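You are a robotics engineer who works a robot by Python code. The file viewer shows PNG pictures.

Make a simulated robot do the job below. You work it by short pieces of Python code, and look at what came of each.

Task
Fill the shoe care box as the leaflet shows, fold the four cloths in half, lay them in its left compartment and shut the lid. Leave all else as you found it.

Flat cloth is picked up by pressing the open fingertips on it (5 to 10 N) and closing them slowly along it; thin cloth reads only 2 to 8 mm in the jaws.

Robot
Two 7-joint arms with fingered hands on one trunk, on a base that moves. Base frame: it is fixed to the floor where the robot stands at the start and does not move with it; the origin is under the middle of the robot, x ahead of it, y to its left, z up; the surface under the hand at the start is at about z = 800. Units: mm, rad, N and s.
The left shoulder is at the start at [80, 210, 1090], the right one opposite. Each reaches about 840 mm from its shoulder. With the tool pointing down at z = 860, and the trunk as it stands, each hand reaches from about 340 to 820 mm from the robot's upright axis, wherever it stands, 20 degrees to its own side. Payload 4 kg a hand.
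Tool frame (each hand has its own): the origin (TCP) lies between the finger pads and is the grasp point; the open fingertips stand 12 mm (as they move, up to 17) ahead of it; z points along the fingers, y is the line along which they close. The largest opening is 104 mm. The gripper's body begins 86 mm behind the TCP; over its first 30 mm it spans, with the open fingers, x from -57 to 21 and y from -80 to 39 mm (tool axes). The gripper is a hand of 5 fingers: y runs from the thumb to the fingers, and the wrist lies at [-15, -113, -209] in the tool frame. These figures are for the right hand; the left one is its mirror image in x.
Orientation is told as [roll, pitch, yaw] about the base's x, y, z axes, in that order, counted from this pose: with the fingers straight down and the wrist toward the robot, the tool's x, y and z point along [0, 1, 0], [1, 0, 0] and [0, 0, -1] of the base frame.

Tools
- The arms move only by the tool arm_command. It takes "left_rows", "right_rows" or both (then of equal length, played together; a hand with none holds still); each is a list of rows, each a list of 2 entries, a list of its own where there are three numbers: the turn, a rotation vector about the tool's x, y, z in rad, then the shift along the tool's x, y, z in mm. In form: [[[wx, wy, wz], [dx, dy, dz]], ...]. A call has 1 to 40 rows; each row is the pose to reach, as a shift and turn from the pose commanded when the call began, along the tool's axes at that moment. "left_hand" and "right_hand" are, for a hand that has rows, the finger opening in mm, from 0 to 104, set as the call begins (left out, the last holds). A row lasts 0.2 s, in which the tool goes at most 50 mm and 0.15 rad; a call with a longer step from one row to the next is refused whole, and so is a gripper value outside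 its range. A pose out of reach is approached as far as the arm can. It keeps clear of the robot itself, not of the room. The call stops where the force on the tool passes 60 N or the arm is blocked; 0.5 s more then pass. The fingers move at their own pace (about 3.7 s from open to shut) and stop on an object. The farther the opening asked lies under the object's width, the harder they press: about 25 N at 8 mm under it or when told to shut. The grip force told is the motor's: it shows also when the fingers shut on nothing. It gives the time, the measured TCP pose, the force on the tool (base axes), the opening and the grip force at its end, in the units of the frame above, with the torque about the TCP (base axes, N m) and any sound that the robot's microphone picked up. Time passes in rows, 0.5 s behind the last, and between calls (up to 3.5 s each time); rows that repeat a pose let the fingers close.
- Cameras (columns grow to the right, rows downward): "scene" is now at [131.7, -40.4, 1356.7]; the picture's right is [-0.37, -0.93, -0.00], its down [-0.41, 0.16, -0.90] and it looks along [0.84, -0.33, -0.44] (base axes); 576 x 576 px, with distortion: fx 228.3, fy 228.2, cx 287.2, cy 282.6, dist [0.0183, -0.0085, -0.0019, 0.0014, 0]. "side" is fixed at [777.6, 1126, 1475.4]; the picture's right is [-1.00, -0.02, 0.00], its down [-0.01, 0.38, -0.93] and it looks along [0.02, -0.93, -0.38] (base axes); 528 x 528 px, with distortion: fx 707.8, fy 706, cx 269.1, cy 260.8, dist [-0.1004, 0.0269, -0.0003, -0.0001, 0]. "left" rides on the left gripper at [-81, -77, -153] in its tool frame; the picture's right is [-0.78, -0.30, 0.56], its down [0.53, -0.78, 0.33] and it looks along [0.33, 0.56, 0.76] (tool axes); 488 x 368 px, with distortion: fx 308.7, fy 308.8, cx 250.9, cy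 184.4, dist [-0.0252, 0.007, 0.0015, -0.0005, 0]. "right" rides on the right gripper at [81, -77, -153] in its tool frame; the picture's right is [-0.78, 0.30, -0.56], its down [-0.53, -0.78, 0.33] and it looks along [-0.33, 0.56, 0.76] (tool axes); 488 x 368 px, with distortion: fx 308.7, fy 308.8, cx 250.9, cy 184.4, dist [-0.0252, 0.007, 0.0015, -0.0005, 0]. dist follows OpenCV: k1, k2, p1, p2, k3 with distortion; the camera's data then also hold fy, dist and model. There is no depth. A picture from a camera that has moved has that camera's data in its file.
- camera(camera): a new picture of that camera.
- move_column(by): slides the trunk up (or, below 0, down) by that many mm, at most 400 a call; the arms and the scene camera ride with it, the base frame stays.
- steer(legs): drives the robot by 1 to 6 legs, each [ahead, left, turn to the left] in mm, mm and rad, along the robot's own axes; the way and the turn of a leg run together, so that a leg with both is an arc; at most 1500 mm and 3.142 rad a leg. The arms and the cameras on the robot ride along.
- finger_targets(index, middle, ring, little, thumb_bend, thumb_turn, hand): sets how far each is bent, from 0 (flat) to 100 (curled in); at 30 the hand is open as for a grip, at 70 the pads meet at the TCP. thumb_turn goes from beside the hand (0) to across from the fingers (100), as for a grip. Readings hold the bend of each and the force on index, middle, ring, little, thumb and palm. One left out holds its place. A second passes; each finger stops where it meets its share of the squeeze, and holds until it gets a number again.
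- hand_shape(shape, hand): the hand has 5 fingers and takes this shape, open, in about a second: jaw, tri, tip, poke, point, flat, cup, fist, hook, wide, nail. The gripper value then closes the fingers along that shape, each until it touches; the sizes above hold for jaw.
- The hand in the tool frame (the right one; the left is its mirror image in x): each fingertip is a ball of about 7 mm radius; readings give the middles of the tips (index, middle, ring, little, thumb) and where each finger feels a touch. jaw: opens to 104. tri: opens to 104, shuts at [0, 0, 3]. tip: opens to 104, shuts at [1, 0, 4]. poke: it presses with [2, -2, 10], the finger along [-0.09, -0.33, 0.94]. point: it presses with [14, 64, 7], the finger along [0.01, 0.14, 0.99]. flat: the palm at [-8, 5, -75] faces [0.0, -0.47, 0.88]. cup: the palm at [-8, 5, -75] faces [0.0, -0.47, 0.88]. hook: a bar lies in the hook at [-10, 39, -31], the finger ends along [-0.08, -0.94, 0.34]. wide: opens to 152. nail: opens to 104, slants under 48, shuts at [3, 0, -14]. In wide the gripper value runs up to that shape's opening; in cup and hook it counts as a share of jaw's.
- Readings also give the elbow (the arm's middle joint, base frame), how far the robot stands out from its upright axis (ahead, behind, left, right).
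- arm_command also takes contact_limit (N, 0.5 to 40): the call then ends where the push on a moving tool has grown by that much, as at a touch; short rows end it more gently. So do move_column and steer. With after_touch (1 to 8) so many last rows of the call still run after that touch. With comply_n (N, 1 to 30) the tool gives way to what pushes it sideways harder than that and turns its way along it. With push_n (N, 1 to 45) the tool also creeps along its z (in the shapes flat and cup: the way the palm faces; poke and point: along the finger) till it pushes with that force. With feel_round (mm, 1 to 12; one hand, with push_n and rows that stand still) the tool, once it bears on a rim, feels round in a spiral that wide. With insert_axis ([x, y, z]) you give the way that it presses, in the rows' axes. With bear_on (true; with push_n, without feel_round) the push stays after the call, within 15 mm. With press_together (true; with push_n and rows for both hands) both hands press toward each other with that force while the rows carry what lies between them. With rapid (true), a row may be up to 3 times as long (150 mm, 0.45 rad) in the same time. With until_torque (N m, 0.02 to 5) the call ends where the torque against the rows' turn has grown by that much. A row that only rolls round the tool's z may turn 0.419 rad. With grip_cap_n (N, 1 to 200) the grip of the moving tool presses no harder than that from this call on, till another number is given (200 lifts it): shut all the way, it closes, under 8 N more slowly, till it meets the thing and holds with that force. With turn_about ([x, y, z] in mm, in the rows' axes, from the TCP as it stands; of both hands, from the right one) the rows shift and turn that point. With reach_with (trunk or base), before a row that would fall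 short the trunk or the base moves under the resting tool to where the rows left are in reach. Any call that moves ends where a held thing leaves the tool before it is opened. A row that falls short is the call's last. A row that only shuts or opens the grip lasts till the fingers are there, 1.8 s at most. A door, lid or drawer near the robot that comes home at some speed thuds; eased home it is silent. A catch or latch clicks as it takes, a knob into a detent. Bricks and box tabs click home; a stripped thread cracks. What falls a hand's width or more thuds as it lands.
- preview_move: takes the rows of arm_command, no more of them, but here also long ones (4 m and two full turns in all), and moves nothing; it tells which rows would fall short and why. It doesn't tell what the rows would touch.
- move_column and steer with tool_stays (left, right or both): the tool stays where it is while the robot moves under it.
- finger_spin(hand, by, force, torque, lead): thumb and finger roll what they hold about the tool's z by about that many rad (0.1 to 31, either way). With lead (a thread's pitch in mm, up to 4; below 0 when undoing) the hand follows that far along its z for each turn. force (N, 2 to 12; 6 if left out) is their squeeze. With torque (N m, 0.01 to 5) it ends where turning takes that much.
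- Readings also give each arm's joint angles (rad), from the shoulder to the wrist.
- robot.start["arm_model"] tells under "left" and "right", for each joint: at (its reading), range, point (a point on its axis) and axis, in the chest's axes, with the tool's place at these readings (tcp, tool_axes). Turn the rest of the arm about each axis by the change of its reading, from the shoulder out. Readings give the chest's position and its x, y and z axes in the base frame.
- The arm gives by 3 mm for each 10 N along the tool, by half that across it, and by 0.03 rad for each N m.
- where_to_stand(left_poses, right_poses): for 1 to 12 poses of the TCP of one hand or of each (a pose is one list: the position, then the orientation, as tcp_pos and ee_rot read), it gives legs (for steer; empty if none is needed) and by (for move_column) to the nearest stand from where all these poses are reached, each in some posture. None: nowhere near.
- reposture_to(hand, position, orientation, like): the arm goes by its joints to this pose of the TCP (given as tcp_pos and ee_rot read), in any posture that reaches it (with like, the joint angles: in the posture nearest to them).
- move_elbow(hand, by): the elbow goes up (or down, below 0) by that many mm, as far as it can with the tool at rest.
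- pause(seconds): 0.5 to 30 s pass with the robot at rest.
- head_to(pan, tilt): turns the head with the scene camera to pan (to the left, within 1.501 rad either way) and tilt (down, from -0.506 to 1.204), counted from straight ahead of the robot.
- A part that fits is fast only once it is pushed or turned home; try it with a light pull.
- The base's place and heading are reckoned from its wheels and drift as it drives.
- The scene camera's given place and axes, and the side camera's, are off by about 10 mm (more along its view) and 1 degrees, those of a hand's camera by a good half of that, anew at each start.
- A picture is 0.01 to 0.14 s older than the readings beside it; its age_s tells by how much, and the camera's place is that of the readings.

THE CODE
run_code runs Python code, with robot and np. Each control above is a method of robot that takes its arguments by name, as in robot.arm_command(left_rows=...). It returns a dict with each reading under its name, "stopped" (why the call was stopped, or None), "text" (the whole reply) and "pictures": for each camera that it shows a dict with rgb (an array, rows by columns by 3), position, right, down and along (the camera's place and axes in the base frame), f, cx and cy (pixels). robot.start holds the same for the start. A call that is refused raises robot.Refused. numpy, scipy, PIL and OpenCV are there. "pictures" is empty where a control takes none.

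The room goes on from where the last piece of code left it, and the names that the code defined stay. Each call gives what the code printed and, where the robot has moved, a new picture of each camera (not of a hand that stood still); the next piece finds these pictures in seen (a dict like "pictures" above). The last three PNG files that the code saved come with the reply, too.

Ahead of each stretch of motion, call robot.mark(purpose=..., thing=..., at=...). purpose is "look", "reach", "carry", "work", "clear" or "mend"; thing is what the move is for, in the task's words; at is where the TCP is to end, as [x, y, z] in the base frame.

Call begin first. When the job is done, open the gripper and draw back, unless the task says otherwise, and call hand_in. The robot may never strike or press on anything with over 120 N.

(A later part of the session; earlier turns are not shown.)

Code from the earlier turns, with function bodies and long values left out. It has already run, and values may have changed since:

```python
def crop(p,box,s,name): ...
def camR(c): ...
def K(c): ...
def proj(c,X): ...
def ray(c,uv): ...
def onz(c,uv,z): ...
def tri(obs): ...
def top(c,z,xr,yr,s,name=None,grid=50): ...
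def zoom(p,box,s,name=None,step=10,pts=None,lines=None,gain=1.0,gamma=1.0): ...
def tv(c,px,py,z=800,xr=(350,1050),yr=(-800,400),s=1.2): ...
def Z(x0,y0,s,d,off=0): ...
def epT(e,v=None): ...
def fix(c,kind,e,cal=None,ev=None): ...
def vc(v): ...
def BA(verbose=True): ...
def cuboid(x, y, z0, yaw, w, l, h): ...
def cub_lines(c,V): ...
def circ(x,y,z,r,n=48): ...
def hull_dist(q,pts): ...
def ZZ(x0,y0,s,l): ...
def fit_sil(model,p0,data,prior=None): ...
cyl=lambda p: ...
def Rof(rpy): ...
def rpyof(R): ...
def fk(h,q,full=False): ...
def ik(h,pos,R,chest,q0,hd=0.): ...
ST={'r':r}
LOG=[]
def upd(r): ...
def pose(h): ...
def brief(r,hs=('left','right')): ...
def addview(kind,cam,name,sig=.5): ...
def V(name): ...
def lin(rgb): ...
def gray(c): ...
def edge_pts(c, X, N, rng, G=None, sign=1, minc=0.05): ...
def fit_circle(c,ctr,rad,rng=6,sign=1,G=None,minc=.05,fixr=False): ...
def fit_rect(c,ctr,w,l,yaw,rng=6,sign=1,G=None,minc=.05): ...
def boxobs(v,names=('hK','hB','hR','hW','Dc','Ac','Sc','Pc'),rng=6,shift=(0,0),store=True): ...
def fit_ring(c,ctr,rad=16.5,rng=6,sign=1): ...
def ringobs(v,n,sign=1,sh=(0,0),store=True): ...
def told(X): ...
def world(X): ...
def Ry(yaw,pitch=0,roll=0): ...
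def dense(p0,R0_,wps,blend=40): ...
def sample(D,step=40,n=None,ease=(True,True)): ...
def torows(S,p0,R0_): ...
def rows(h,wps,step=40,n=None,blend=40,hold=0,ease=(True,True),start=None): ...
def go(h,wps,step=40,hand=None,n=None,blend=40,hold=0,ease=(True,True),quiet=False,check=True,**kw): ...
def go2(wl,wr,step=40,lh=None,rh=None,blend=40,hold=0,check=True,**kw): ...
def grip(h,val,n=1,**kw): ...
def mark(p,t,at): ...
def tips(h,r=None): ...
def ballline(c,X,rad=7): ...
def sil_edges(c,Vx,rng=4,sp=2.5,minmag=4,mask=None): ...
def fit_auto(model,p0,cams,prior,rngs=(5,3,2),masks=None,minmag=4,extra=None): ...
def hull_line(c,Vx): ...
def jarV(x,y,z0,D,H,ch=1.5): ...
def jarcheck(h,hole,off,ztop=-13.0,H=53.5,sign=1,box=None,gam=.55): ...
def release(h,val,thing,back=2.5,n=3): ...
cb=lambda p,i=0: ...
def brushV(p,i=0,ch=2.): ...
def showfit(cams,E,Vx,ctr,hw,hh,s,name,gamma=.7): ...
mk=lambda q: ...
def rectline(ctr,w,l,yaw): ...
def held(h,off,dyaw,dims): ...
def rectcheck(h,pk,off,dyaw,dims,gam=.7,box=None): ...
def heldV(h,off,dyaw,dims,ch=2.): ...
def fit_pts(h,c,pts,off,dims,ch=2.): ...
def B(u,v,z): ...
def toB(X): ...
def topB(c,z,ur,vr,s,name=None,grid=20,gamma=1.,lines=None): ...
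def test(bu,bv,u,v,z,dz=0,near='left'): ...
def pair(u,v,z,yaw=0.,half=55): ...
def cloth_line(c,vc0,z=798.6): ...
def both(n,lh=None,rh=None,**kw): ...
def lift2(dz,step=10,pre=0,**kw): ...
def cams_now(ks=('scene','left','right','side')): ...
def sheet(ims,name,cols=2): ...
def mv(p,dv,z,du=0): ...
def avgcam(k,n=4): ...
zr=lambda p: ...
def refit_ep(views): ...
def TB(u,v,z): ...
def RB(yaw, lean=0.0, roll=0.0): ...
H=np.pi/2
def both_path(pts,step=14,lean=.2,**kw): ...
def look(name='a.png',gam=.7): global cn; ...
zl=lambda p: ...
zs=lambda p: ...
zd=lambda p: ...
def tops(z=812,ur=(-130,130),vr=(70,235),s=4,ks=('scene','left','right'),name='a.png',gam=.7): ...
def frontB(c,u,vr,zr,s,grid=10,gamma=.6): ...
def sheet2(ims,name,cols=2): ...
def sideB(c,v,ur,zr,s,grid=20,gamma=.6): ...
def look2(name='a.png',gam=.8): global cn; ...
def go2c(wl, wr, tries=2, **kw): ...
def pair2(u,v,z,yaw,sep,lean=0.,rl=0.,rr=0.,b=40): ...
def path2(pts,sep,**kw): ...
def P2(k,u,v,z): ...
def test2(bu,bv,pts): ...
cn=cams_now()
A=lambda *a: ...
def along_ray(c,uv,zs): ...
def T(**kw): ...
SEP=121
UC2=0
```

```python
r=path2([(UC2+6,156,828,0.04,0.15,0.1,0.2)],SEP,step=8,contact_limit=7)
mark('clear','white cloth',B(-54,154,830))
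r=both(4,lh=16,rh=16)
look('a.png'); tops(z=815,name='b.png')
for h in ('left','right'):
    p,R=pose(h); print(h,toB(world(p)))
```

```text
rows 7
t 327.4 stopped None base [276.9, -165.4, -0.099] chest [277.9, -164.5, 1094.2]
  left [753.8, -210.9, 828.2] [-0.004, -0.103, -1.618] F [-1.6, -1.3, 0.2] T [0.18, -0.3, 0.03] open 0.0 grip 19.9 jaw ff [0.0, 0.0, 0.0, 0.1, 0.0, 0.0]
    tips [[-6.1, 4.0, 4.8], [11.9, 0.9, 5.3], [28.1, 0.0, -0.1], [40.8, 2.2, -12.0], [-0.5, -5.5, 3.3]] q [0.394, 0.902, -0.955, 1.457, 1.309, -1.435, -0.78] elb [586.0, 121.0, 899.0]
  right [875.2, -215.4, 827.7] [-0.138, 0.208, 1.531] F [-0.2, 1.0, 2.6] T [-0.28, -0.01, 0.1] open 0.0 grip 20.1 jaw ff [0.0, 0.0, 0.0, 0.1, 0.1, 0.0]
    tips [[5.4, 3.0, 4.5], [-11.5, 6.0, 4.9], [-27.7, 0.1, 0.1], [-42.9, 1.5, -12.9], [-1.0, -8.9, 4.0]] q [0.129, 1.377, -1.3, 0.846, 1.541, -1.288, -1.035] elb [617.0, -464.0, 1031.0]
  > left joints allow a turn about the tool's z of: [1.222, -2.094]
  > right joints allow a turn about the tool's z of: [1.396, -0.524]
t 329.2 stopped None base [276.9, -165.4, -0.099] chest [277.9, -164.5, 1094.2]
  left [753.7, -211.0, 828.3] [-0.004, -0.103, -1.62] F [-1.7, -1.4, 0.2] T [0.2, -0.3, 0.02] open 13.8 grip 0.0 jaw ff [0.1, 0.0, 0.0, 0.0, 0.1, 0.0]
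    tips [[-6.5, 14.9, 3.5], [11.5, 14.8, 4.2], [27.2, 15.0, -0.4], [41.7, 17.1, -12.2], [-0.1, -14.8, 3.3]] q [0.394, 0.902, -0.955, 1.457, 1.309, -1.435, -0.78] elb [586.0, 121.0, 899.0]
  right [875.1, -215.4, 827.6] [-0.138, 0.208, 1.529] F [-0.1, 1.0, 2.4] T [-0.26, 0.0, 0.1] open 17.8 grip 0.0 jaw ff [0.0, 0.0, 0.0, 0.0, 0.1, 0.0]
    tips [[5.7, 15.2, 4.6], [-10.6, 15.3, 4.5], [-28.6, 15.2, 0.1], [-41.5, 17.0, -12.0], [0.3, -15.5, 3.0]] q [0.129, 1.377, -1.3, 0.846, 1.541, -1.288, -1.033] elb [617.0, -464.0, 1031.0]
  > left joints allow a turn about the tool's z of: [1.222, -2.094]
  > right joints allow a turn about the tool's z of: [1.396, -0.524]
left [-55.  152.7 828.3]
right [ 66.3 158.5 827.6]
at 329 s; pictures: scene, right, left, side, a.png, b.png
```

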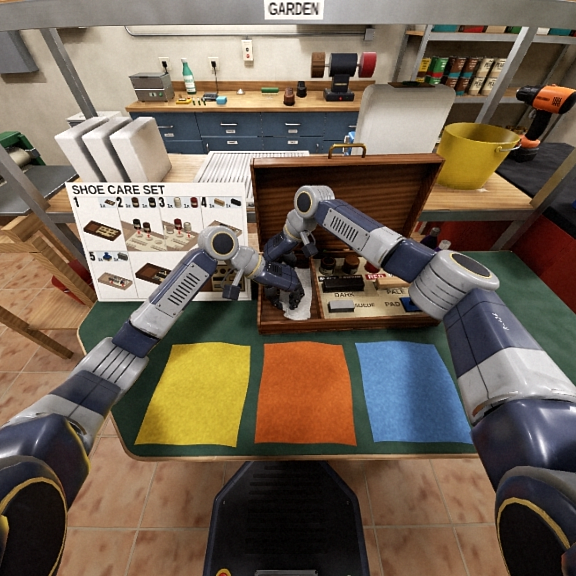

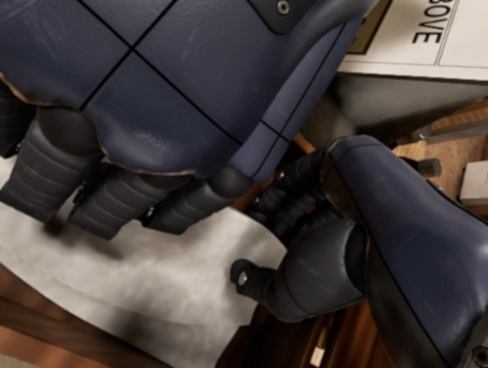

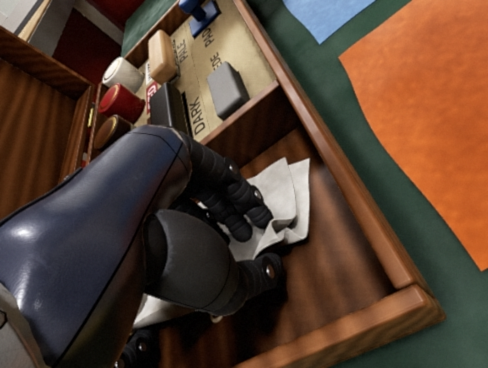

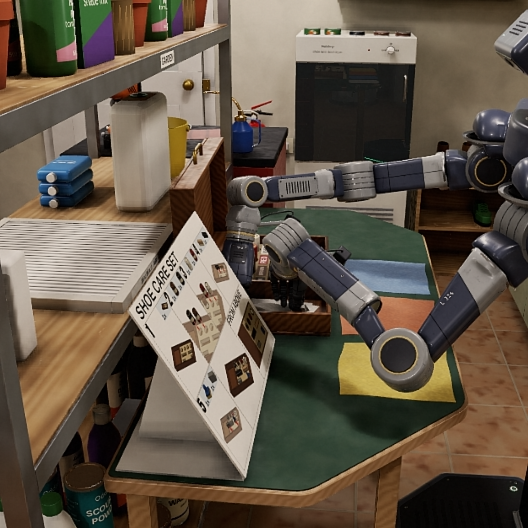

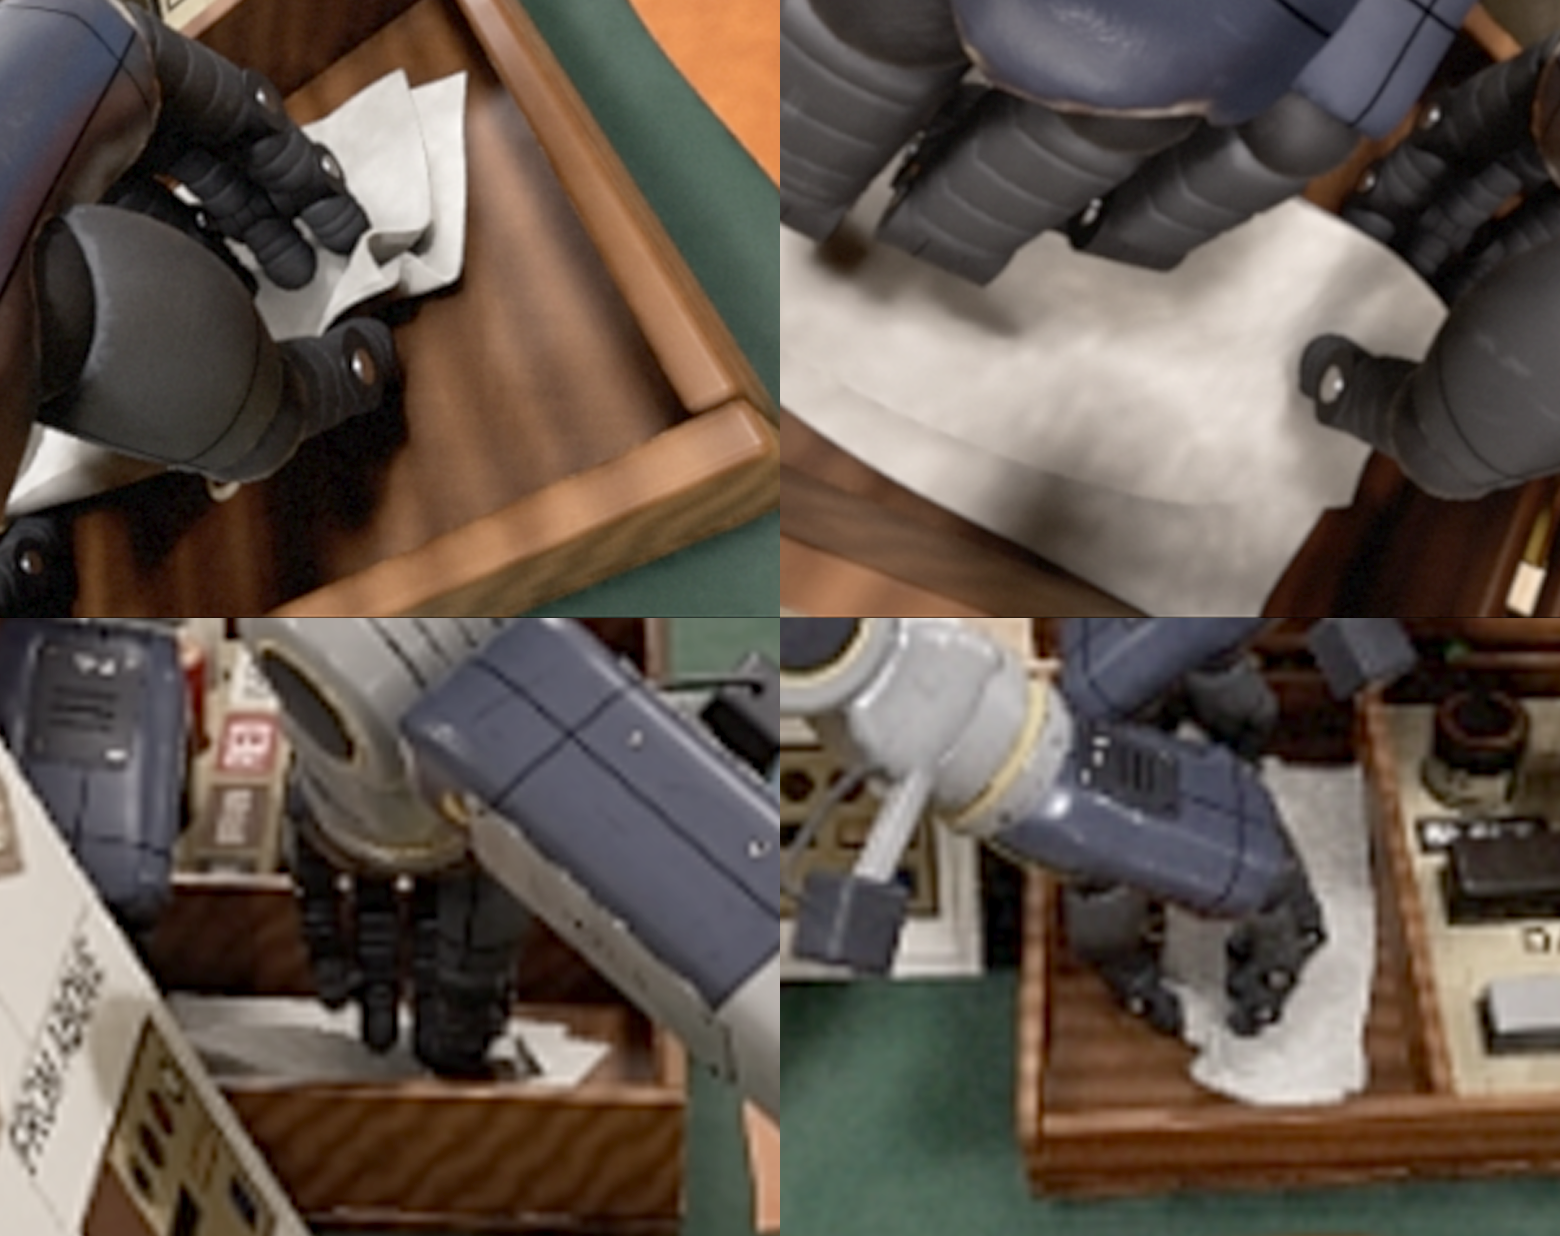

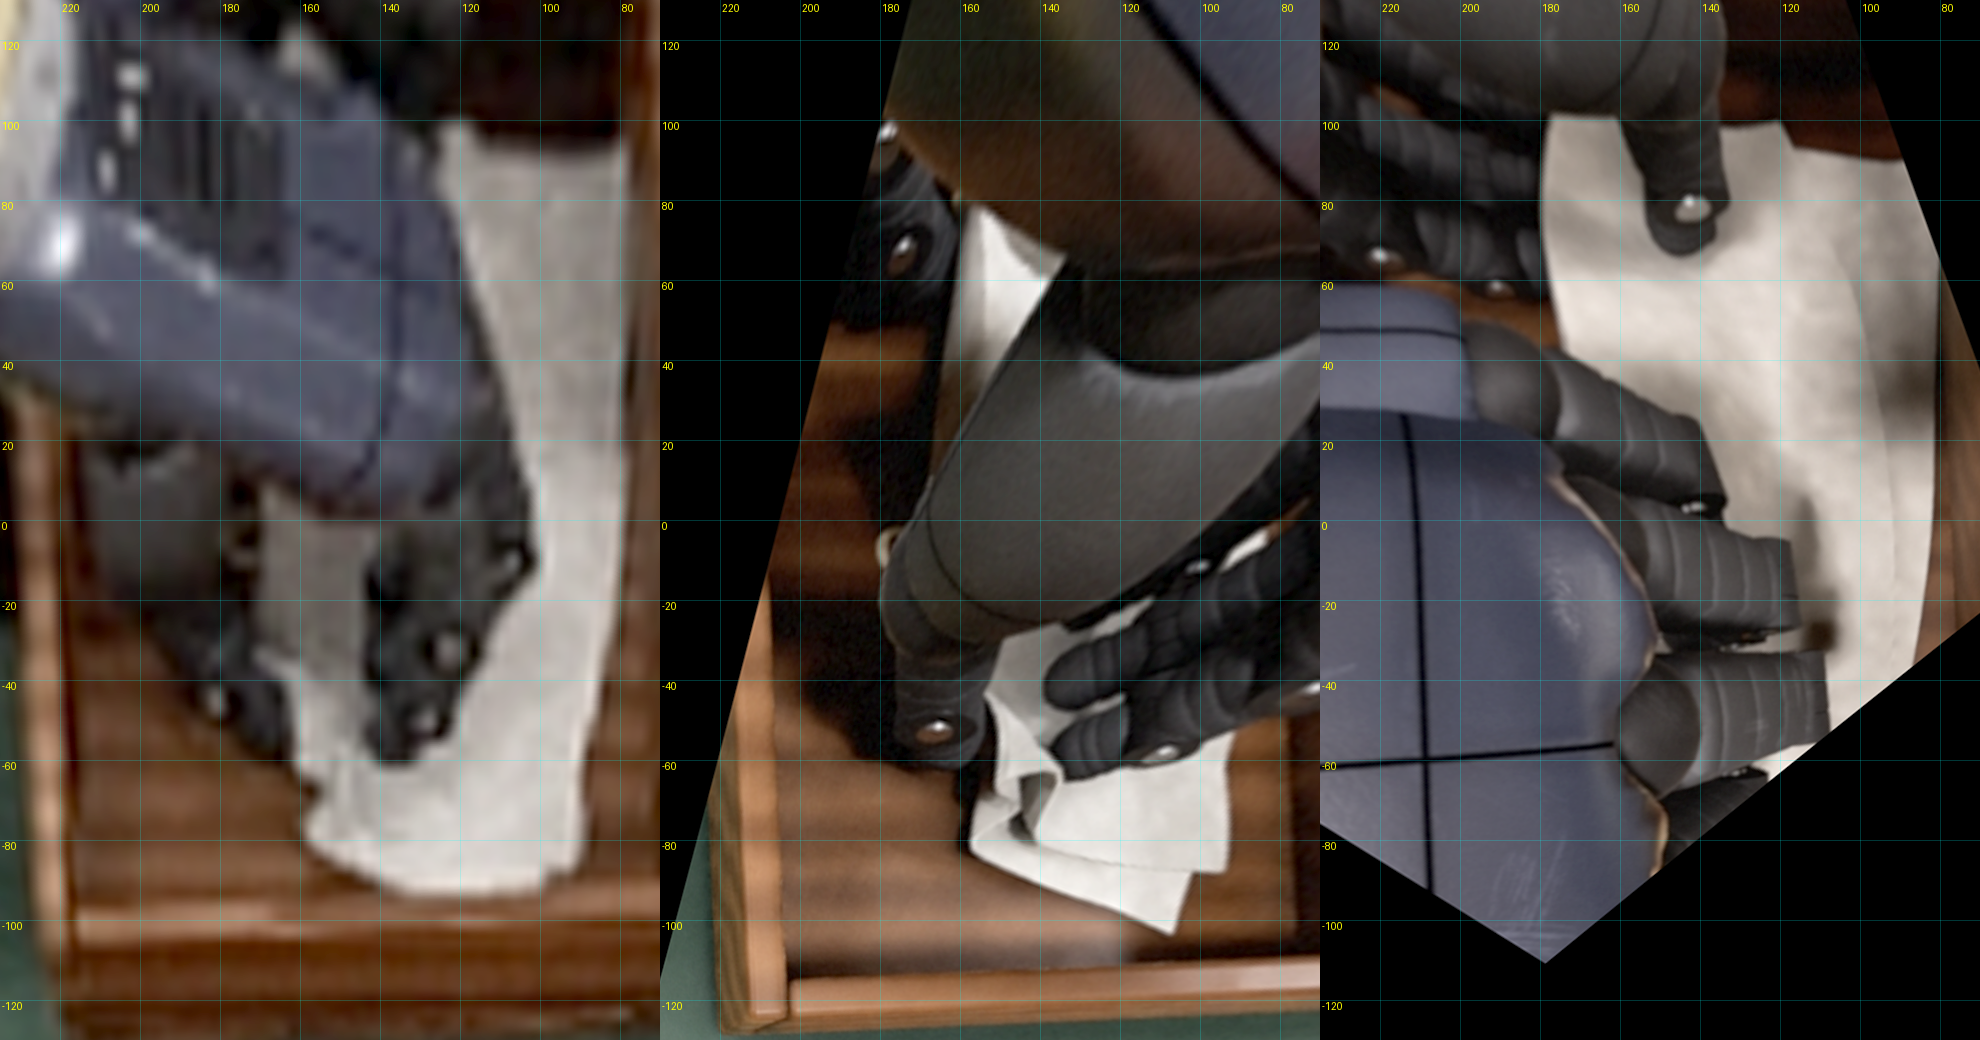

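```python
mark('clear','white cloth',B(-85,165,915))
r=go2([(TB(-55,168,838),RB(-H+.04,0,.08),8),(TB(-57,178,850),RB(-H+.04,0,.05),10),(TB(-85,170,915),RB(-H+.02))],
      [(TB(66,165,838),RB(H+.04,.15,.14),8),(TB(64,171,850),RB(H+.04,.15,.08),10),(TB(50,160,915),RB(H+.02,.15))],step=14,contact_limit=7)
look('a.png'); tops(z=813,name='b.png')
```

```text
rows 10
t 334.0 stopped None base [276.9, -165.4, -0.099] chest [277.9, -164.7, 1095.3]
  left [725.8, -191.1, 915.1] [-0.004, 0.002, -1.628] F [-1.1, -0.9, 0.0] T [0.11, -0.21, -0.02] open 13.8 grip 0.1 jaw ff [0.0, 0.1, 0.1, 0.0, 0.0, 0.1]
    tips [[-6.5, 14.9, 3.5], [11.5, 14.8, 4.2], [28.4, 15.8, 0.1], [41.7, 17.1, -12.2], [0.4, -15.8, 2.7]] q [0.384, 1.096, -0.895, 1.595, 1.389, -1.639, -0.541] elb [619.0, 127.0, 947.0]
  right [858.4, -213.7, 915.4] [-0.148, 0.002, 1.508] F [0.4, -0.5, 1.2] T [0.02, 0.22, 0.13] open 17.6 grip 0.0 jaw ff [0.1, 0.0, 0.0, 0.1, 0.0, 0.0]
    tips [[5.7, 15.2, 4.6], [-10.6, 15.3, 4.5], [-28.6, 15.2, 0.1], [-41.5, 17.0, -12.0], [0.3, -15.5, 3.0]] q [0.271, 1.417, -1.159, 1.04, 1.642, -1.328, -0.956] elb [604.0, -503.0, 1041.0]
  > left joints allow a turn about the tool's z of: [1.745, -3.316]
  > right joints allow a turn about the tool's z of: [1.745, -0.873]
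at 334 s; pictures: scene, right, left, side, a.png, b.png
```

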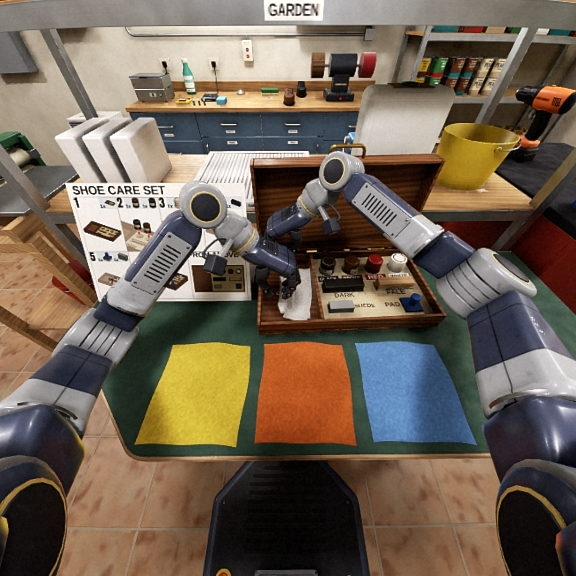

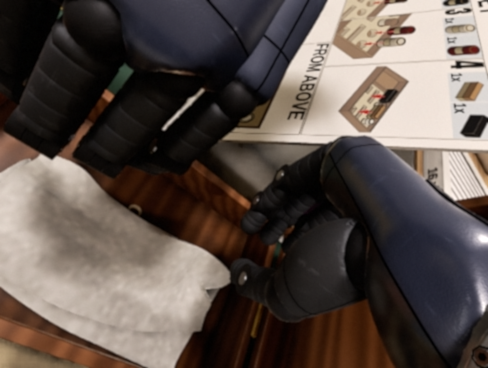

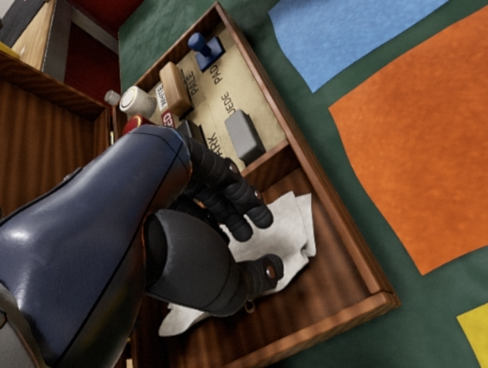

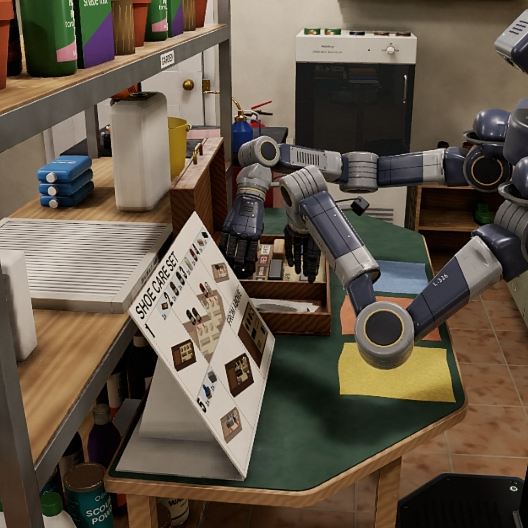

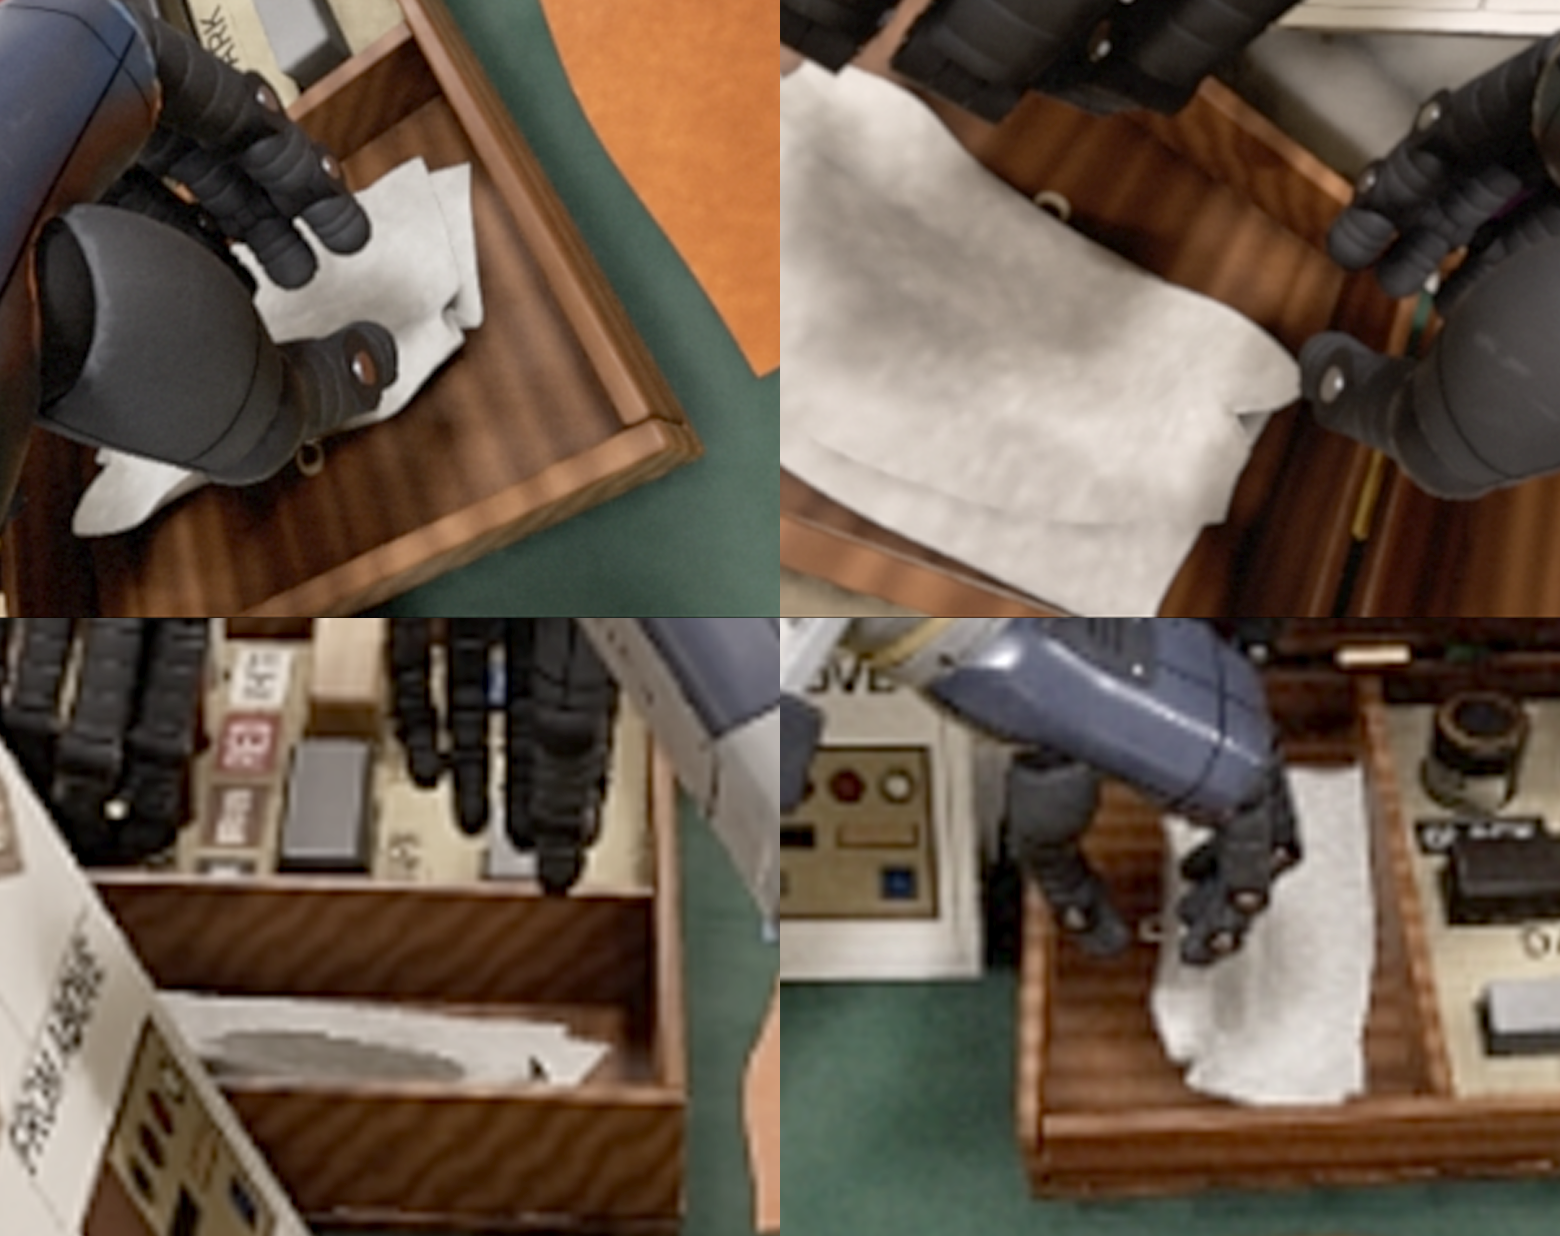

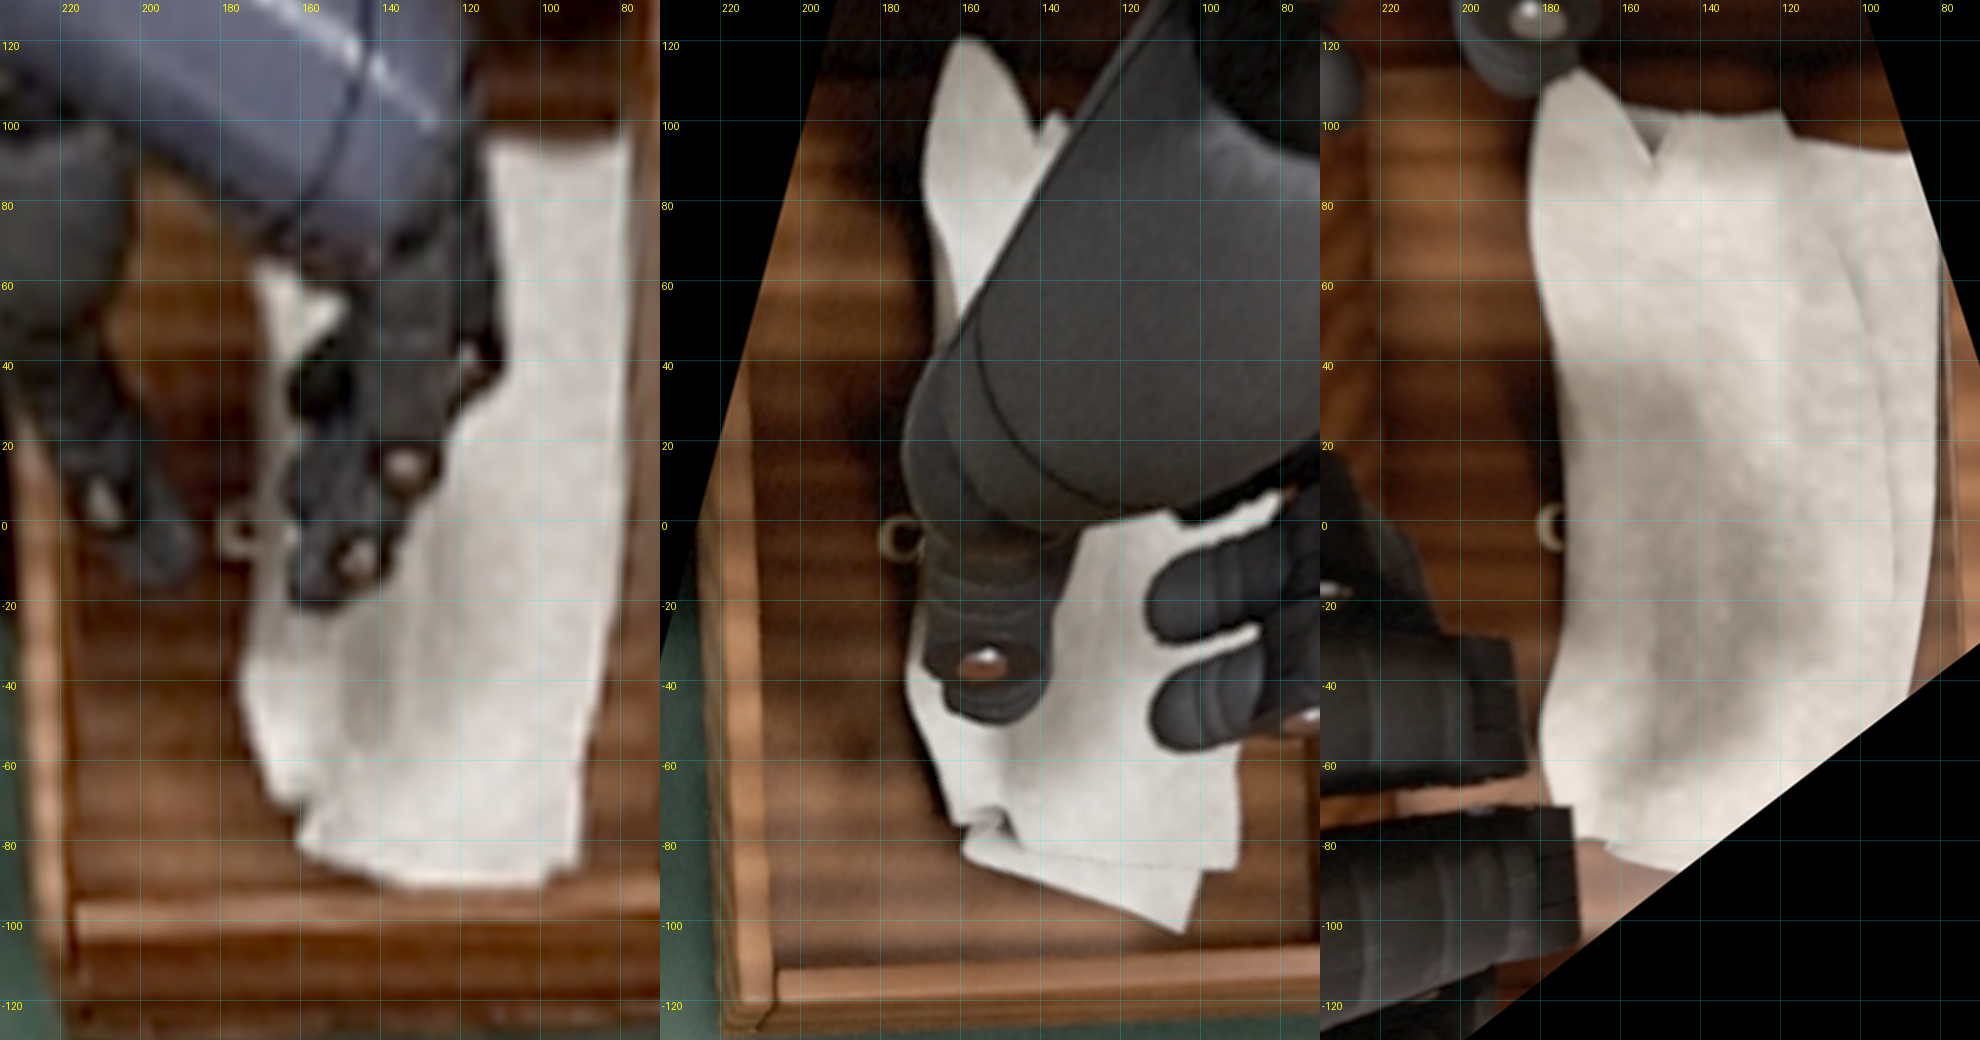

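```python
sheet2([zoom(cn['right'],(140,240,250,368),7,step=10,gamma=.9),zoom(cn['left'],(145,285,235,350),10,step=10,gamma=.8),zoom(cn['scene'],(290,258,320,290),20,step=5,gamma=.8)],'a.png')
seen_sh={}
for L in LOG:
    for h in ('left','right'):
        k=(h,L.get(h+'_shape'))
        seen_sh.setdefault(k,[]).append((L.get(h+'_opening'),L.get(h+'_fingertips')))
for k,v in seen_sh.items(): print(k,len(v),v[0],v[-1])
```

```text
('left', 'jaw') 83 (103.6, [[-6.3, 58.3, 2.2], [11.3, 58.1, 3.5], [28.5, 59.6, 0.4], [43.4, 56.7, -18.8], [-1.1, -59.2, 1.6]]) (13.8, [[-6.5, 14.9, 3.5], [11.5, 14.8, 4.2], [28.4, 15.8, 0.1], [41.7, 17.1, -12.2], [0.4, -15.8, 2.7]])
('right', 'jaw') 81 (103.6, [[5.8, 57.8, 2.9], [-10.7, 59.3, 4.0], [-28.0, 59.1, -0.3], [-43.0, 57.9, -19.1], [0.4, -59.4, 1.7]]) (17.6, [[5.7, 15.2, 4.6], [-10.6, 15.3, 4.5], [-28.6, 15.2, 0.1], [-41.5, 17.0, -12.0], [0.3, -15.5, 3.0]])
('right', 'tri') 50 (102.0, [[8.7, 57.5, 3.1], [-9.5, 59.5, 4.1], [-24.6, -7.2, -50.1], [-36.9, -8.6, -56.0], [0.4, -59.4, 1.7]]) (0.0, [[9.8, 1.1, 3.7], [-11.9, 4.0, 4.1], [-24.6, -6.9, -61.5], [-35.9, -7.4, -66.9], [-1.1, -4.4, 0.6]])
('left', 'tri') 48 (102.0, [[-9.2, 58.2, 3.0], [9.7, 58.9, 4.0], [26.3, -7.3, -52.1], [36.7, -8.9, -56.3], [-1.1, -59.2, 1.6]]) (0.0, [[-9.1, 0.7, 2.8], [9.8, -5.6, -3.7], [24.9, -4.1, -66.6], [36.6, -4.2, -70.4], [-1.0, 5.8, -2.1]])
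at 334 s; pictures: a.png
```

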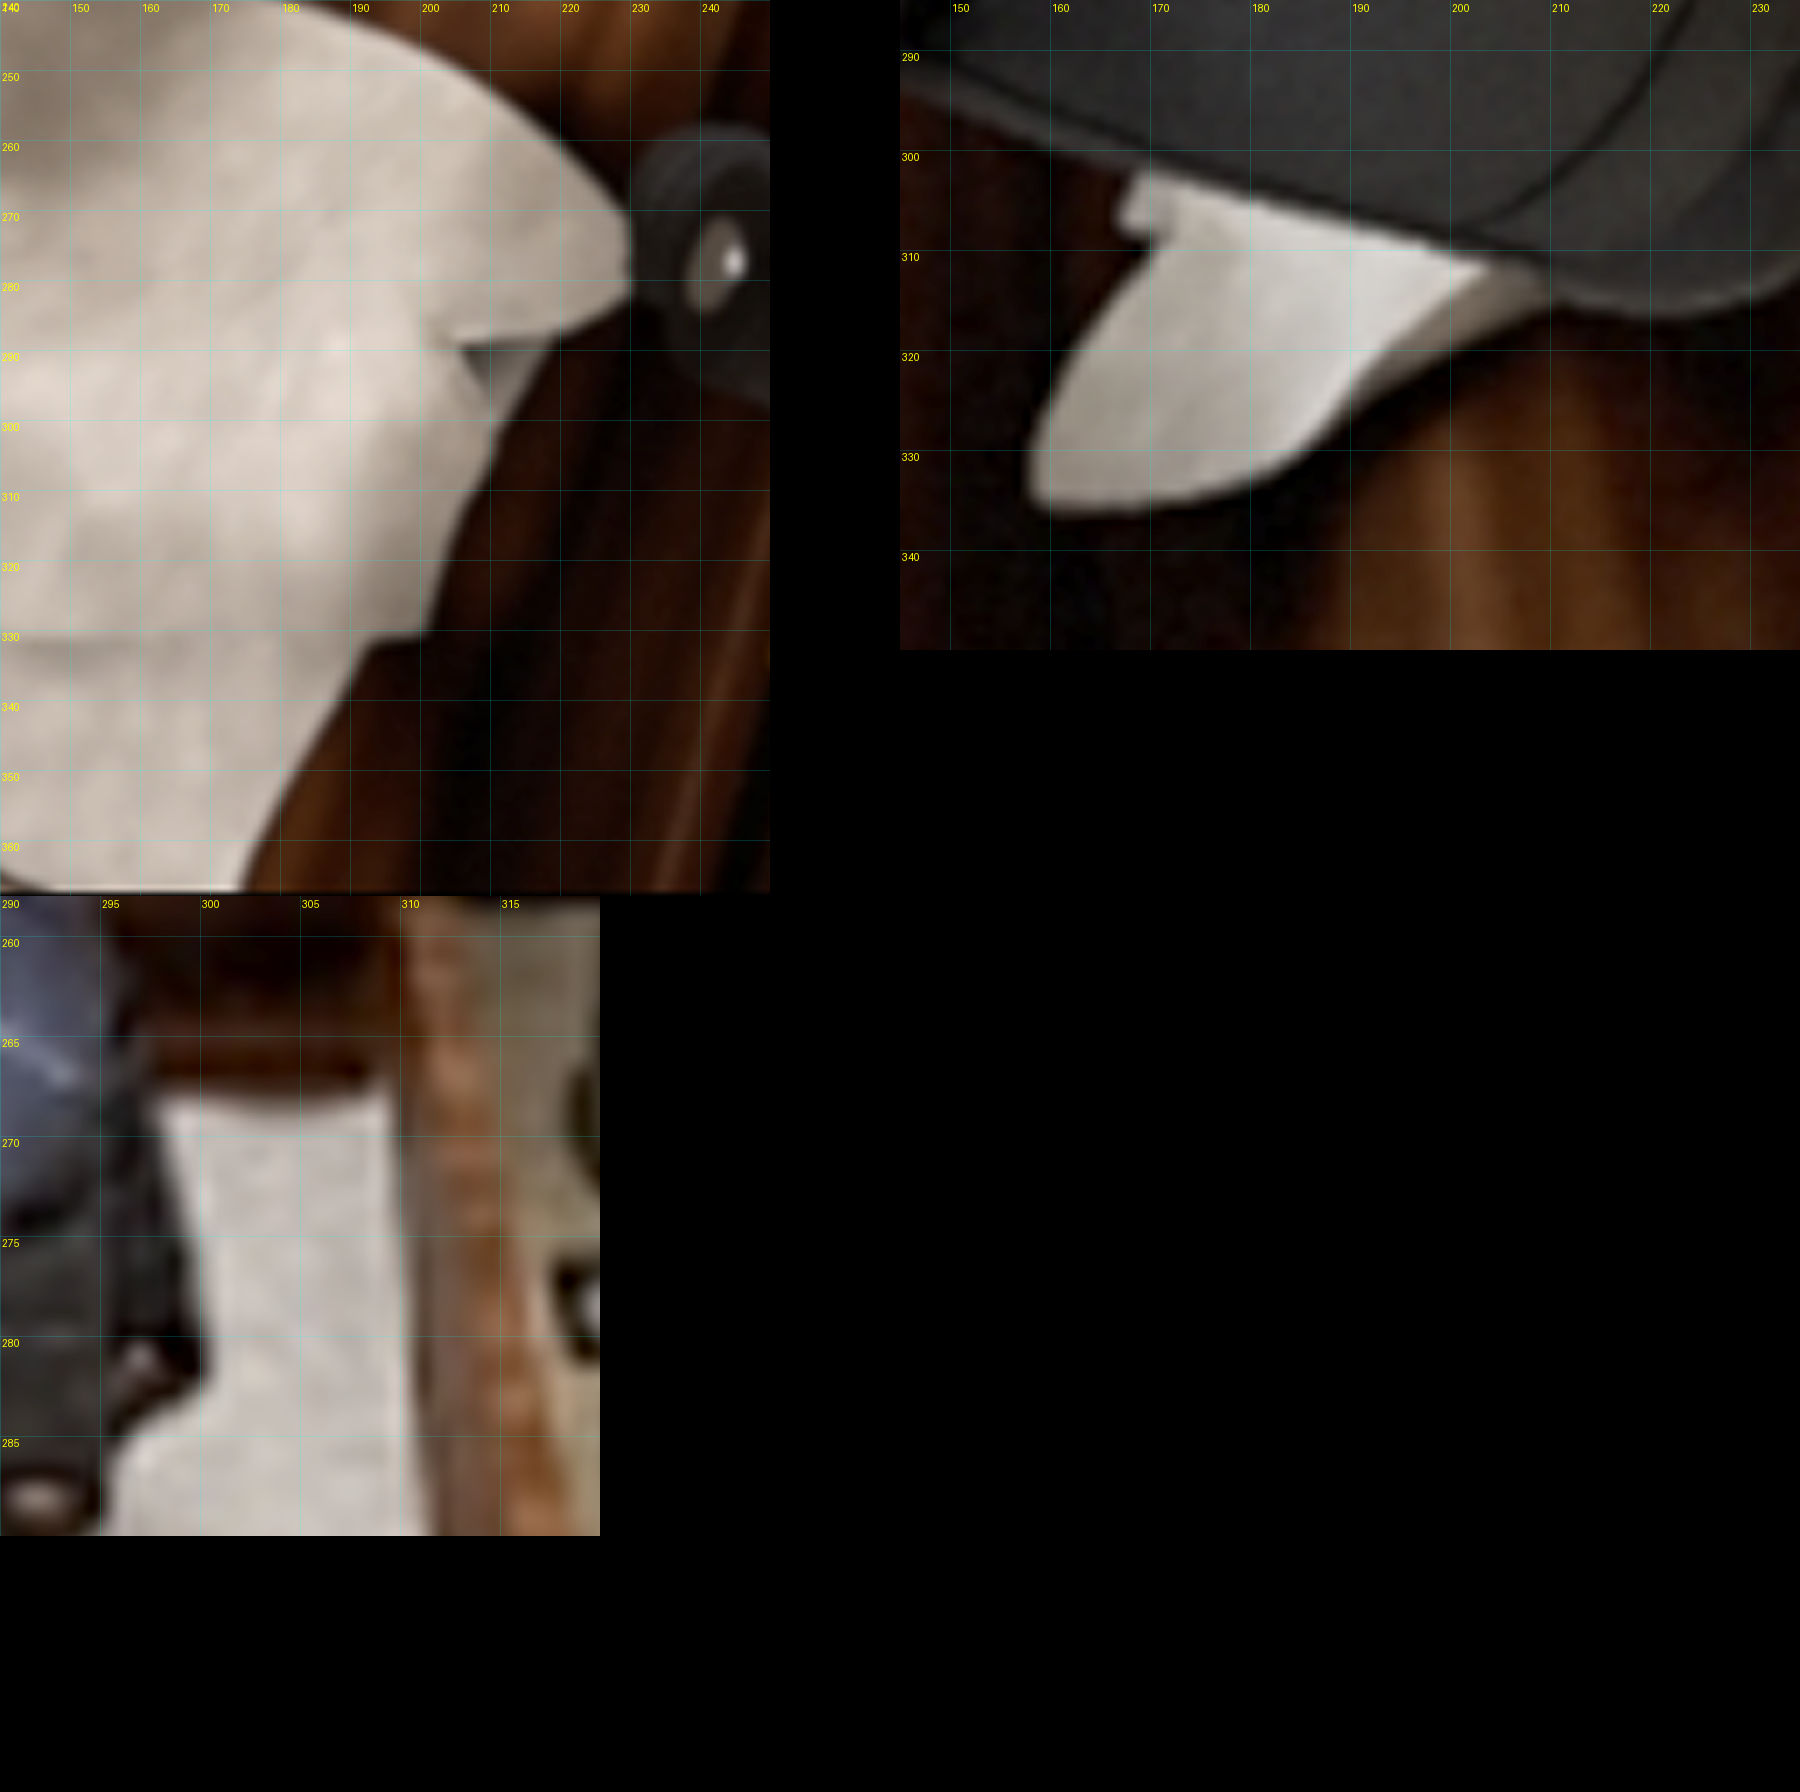

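```python
T(right=(231,278),left=(158,334))
T(right=(205,289),left=(172,309))
T(right=(210,298),left=(167,307))
T(right=(200,248),left=(188,327))
for uv in [(201,330),(193,332),(174,367),(140,331),(218,289)]:
    print(uv,[np.round(toB(X)).tolist() for X in along_ray(cn['right'],np.array(uv,float),[809,813,820])])
print([np.round(toB(X)).tolist() for X in along_ray(cn['scene'],np.array((309.4,267.5)),[809,813,820])])
```

```text
[ 98.1 166.2 833.3] [array([-0.1,  0. ]), array([-0.1,  0. ])]
[ 80.6 147.3 827.4] [array([-0.8,  0.1]), array([-0.5,  0.4])]
[ 88.1 142.8 827.5] [array([-1.4,  0.1]), array([-0.9,  0.7])]
[ 57.5 173.  832.3] [array([-0.5,  0. ]), array([-0.3,  0.3])]
(201, 330) [[105.0, 121.0, 809.0], [102.0, 121.0, 813.0], [98.0, 119.0, 820.0]]
(193, 332) [[98.0, 117.0, 809.0], [96.0, 116.0, 813.0], [91.0, 115.0, 820.0]]
(174, 367) [[94.0, 88.0, 809.0], [92.0, 88.0, 813.0], [88.0, 87.0, 820.0]]
(140, 331) [[53.0, 100.0, 809.0], [52.0, 100.0, 813.0], [49.0, 99.0, 820.0]]
(218, 289) [[106.0, 160.0, 809.0], [103.0, 158.0, 813.0], [98.0, 156.0, 820.0]]
[[101.0, 77.0, 809.0], [97.0, 78.0, 813.0], [90.0, 79.0, 820.0]]
at 334 s; pictures: none, as the robot has not moved
```

```python
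r0=ST['r']; print({k:v for k,v in r0.items() if k.startswith('right_') and ('bend' in k or 'finger' in k)})
mark('mend','white cloth',B(90,146,822))
r=upd(robot.finger_targets(hand='right',ring=95,little=95)); brief(r,('right',))
print({k:v for k,v in r.items() if k.startswith('right_') and ('bend' in k)})
r=go('right',[(TB(86,147,862),RB(H+.04,0.24,-0.1),15),(TB(90,146,829),RB(H+.04,0.24,-0.1))],step=20,contact_limit=7)
look('a.png')
print(toB(world(pose('right')[0])))
```

```text
{'right_bend': [64.0, 63.0, 64.0, 64.0, 63.0, 100.0], 'right_finger forces': [0.1, 0.0, 0.0, 0.1, 0.0, 0.0], 'right_fingertips': [[5.7, 15.2, 4.6], [-10.6, 15.3, 4.5], [-28.6, 15.2, 0.1], [-41.5, 17.0, -12.0], [0.3, -15.5, 3.0]]}
t 335.3 stopped None base [276.9, -165.4, -0.099] chest [277.9, -164.7, 1095.3]
  right [858.7, -213.5, 915.3] [-0.148, 0.002, 1.508] F [0.4, -0.4, 1.5] T [0.0, 0.2, 0.13] open 16.6 grip 0.1 fingers ff [0.0, 0.0, 0.0, 0.1, 0.0, 0.1]
    tips [[5.7, 15.2, 4.6], [-10.6, 15.3, 4.5], [-24.0, -18.3, -21.8], [-34.2, -11.7, -27.6], [0.3, -15.5, 3.0]] q [0.269, 1.417, -1.159, 1.038, 1.642, -1.328, -0.956] elb [604.0, -502.0, 1041.0]
{'right_bend': [64.0, 63.0, 82.0, 81.0, 63.0, 100.0]}
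rows 8
t 339.7 stopped None base [276.9, -165.4, -0.099] chest [278.0, -164.7, 1095.8]
  right [898.2, -229.4, 828.6] [-0.243, -0.094, 1.52] F [0.4, 0.4, 2.1] T [-0.23, 0.08, 0.34] open 16.8 grip 0.0 fingers ff [0.0, 0.0, 0.0, 0.0, 0.1, 0.0]
    tips [[5.7, 15.2, 4.6], [-10.6, 15.3, 4.5], [-23.9, -13.8, -54.1], [-35.1, -14.2, -59.4], [0.3, -15.5, 3.0]] q [0.283, 1.234, -1.164, 0.901, 1.646, -1.138, -1.267] elb [589.0, -501.0, 989.0]
  > right joints allow a turn about the tool's z of: [1.222, -0.698]
[ 90.5 146.5 828.6]
at 340 s; pictures: scene, right, side, a.png
```

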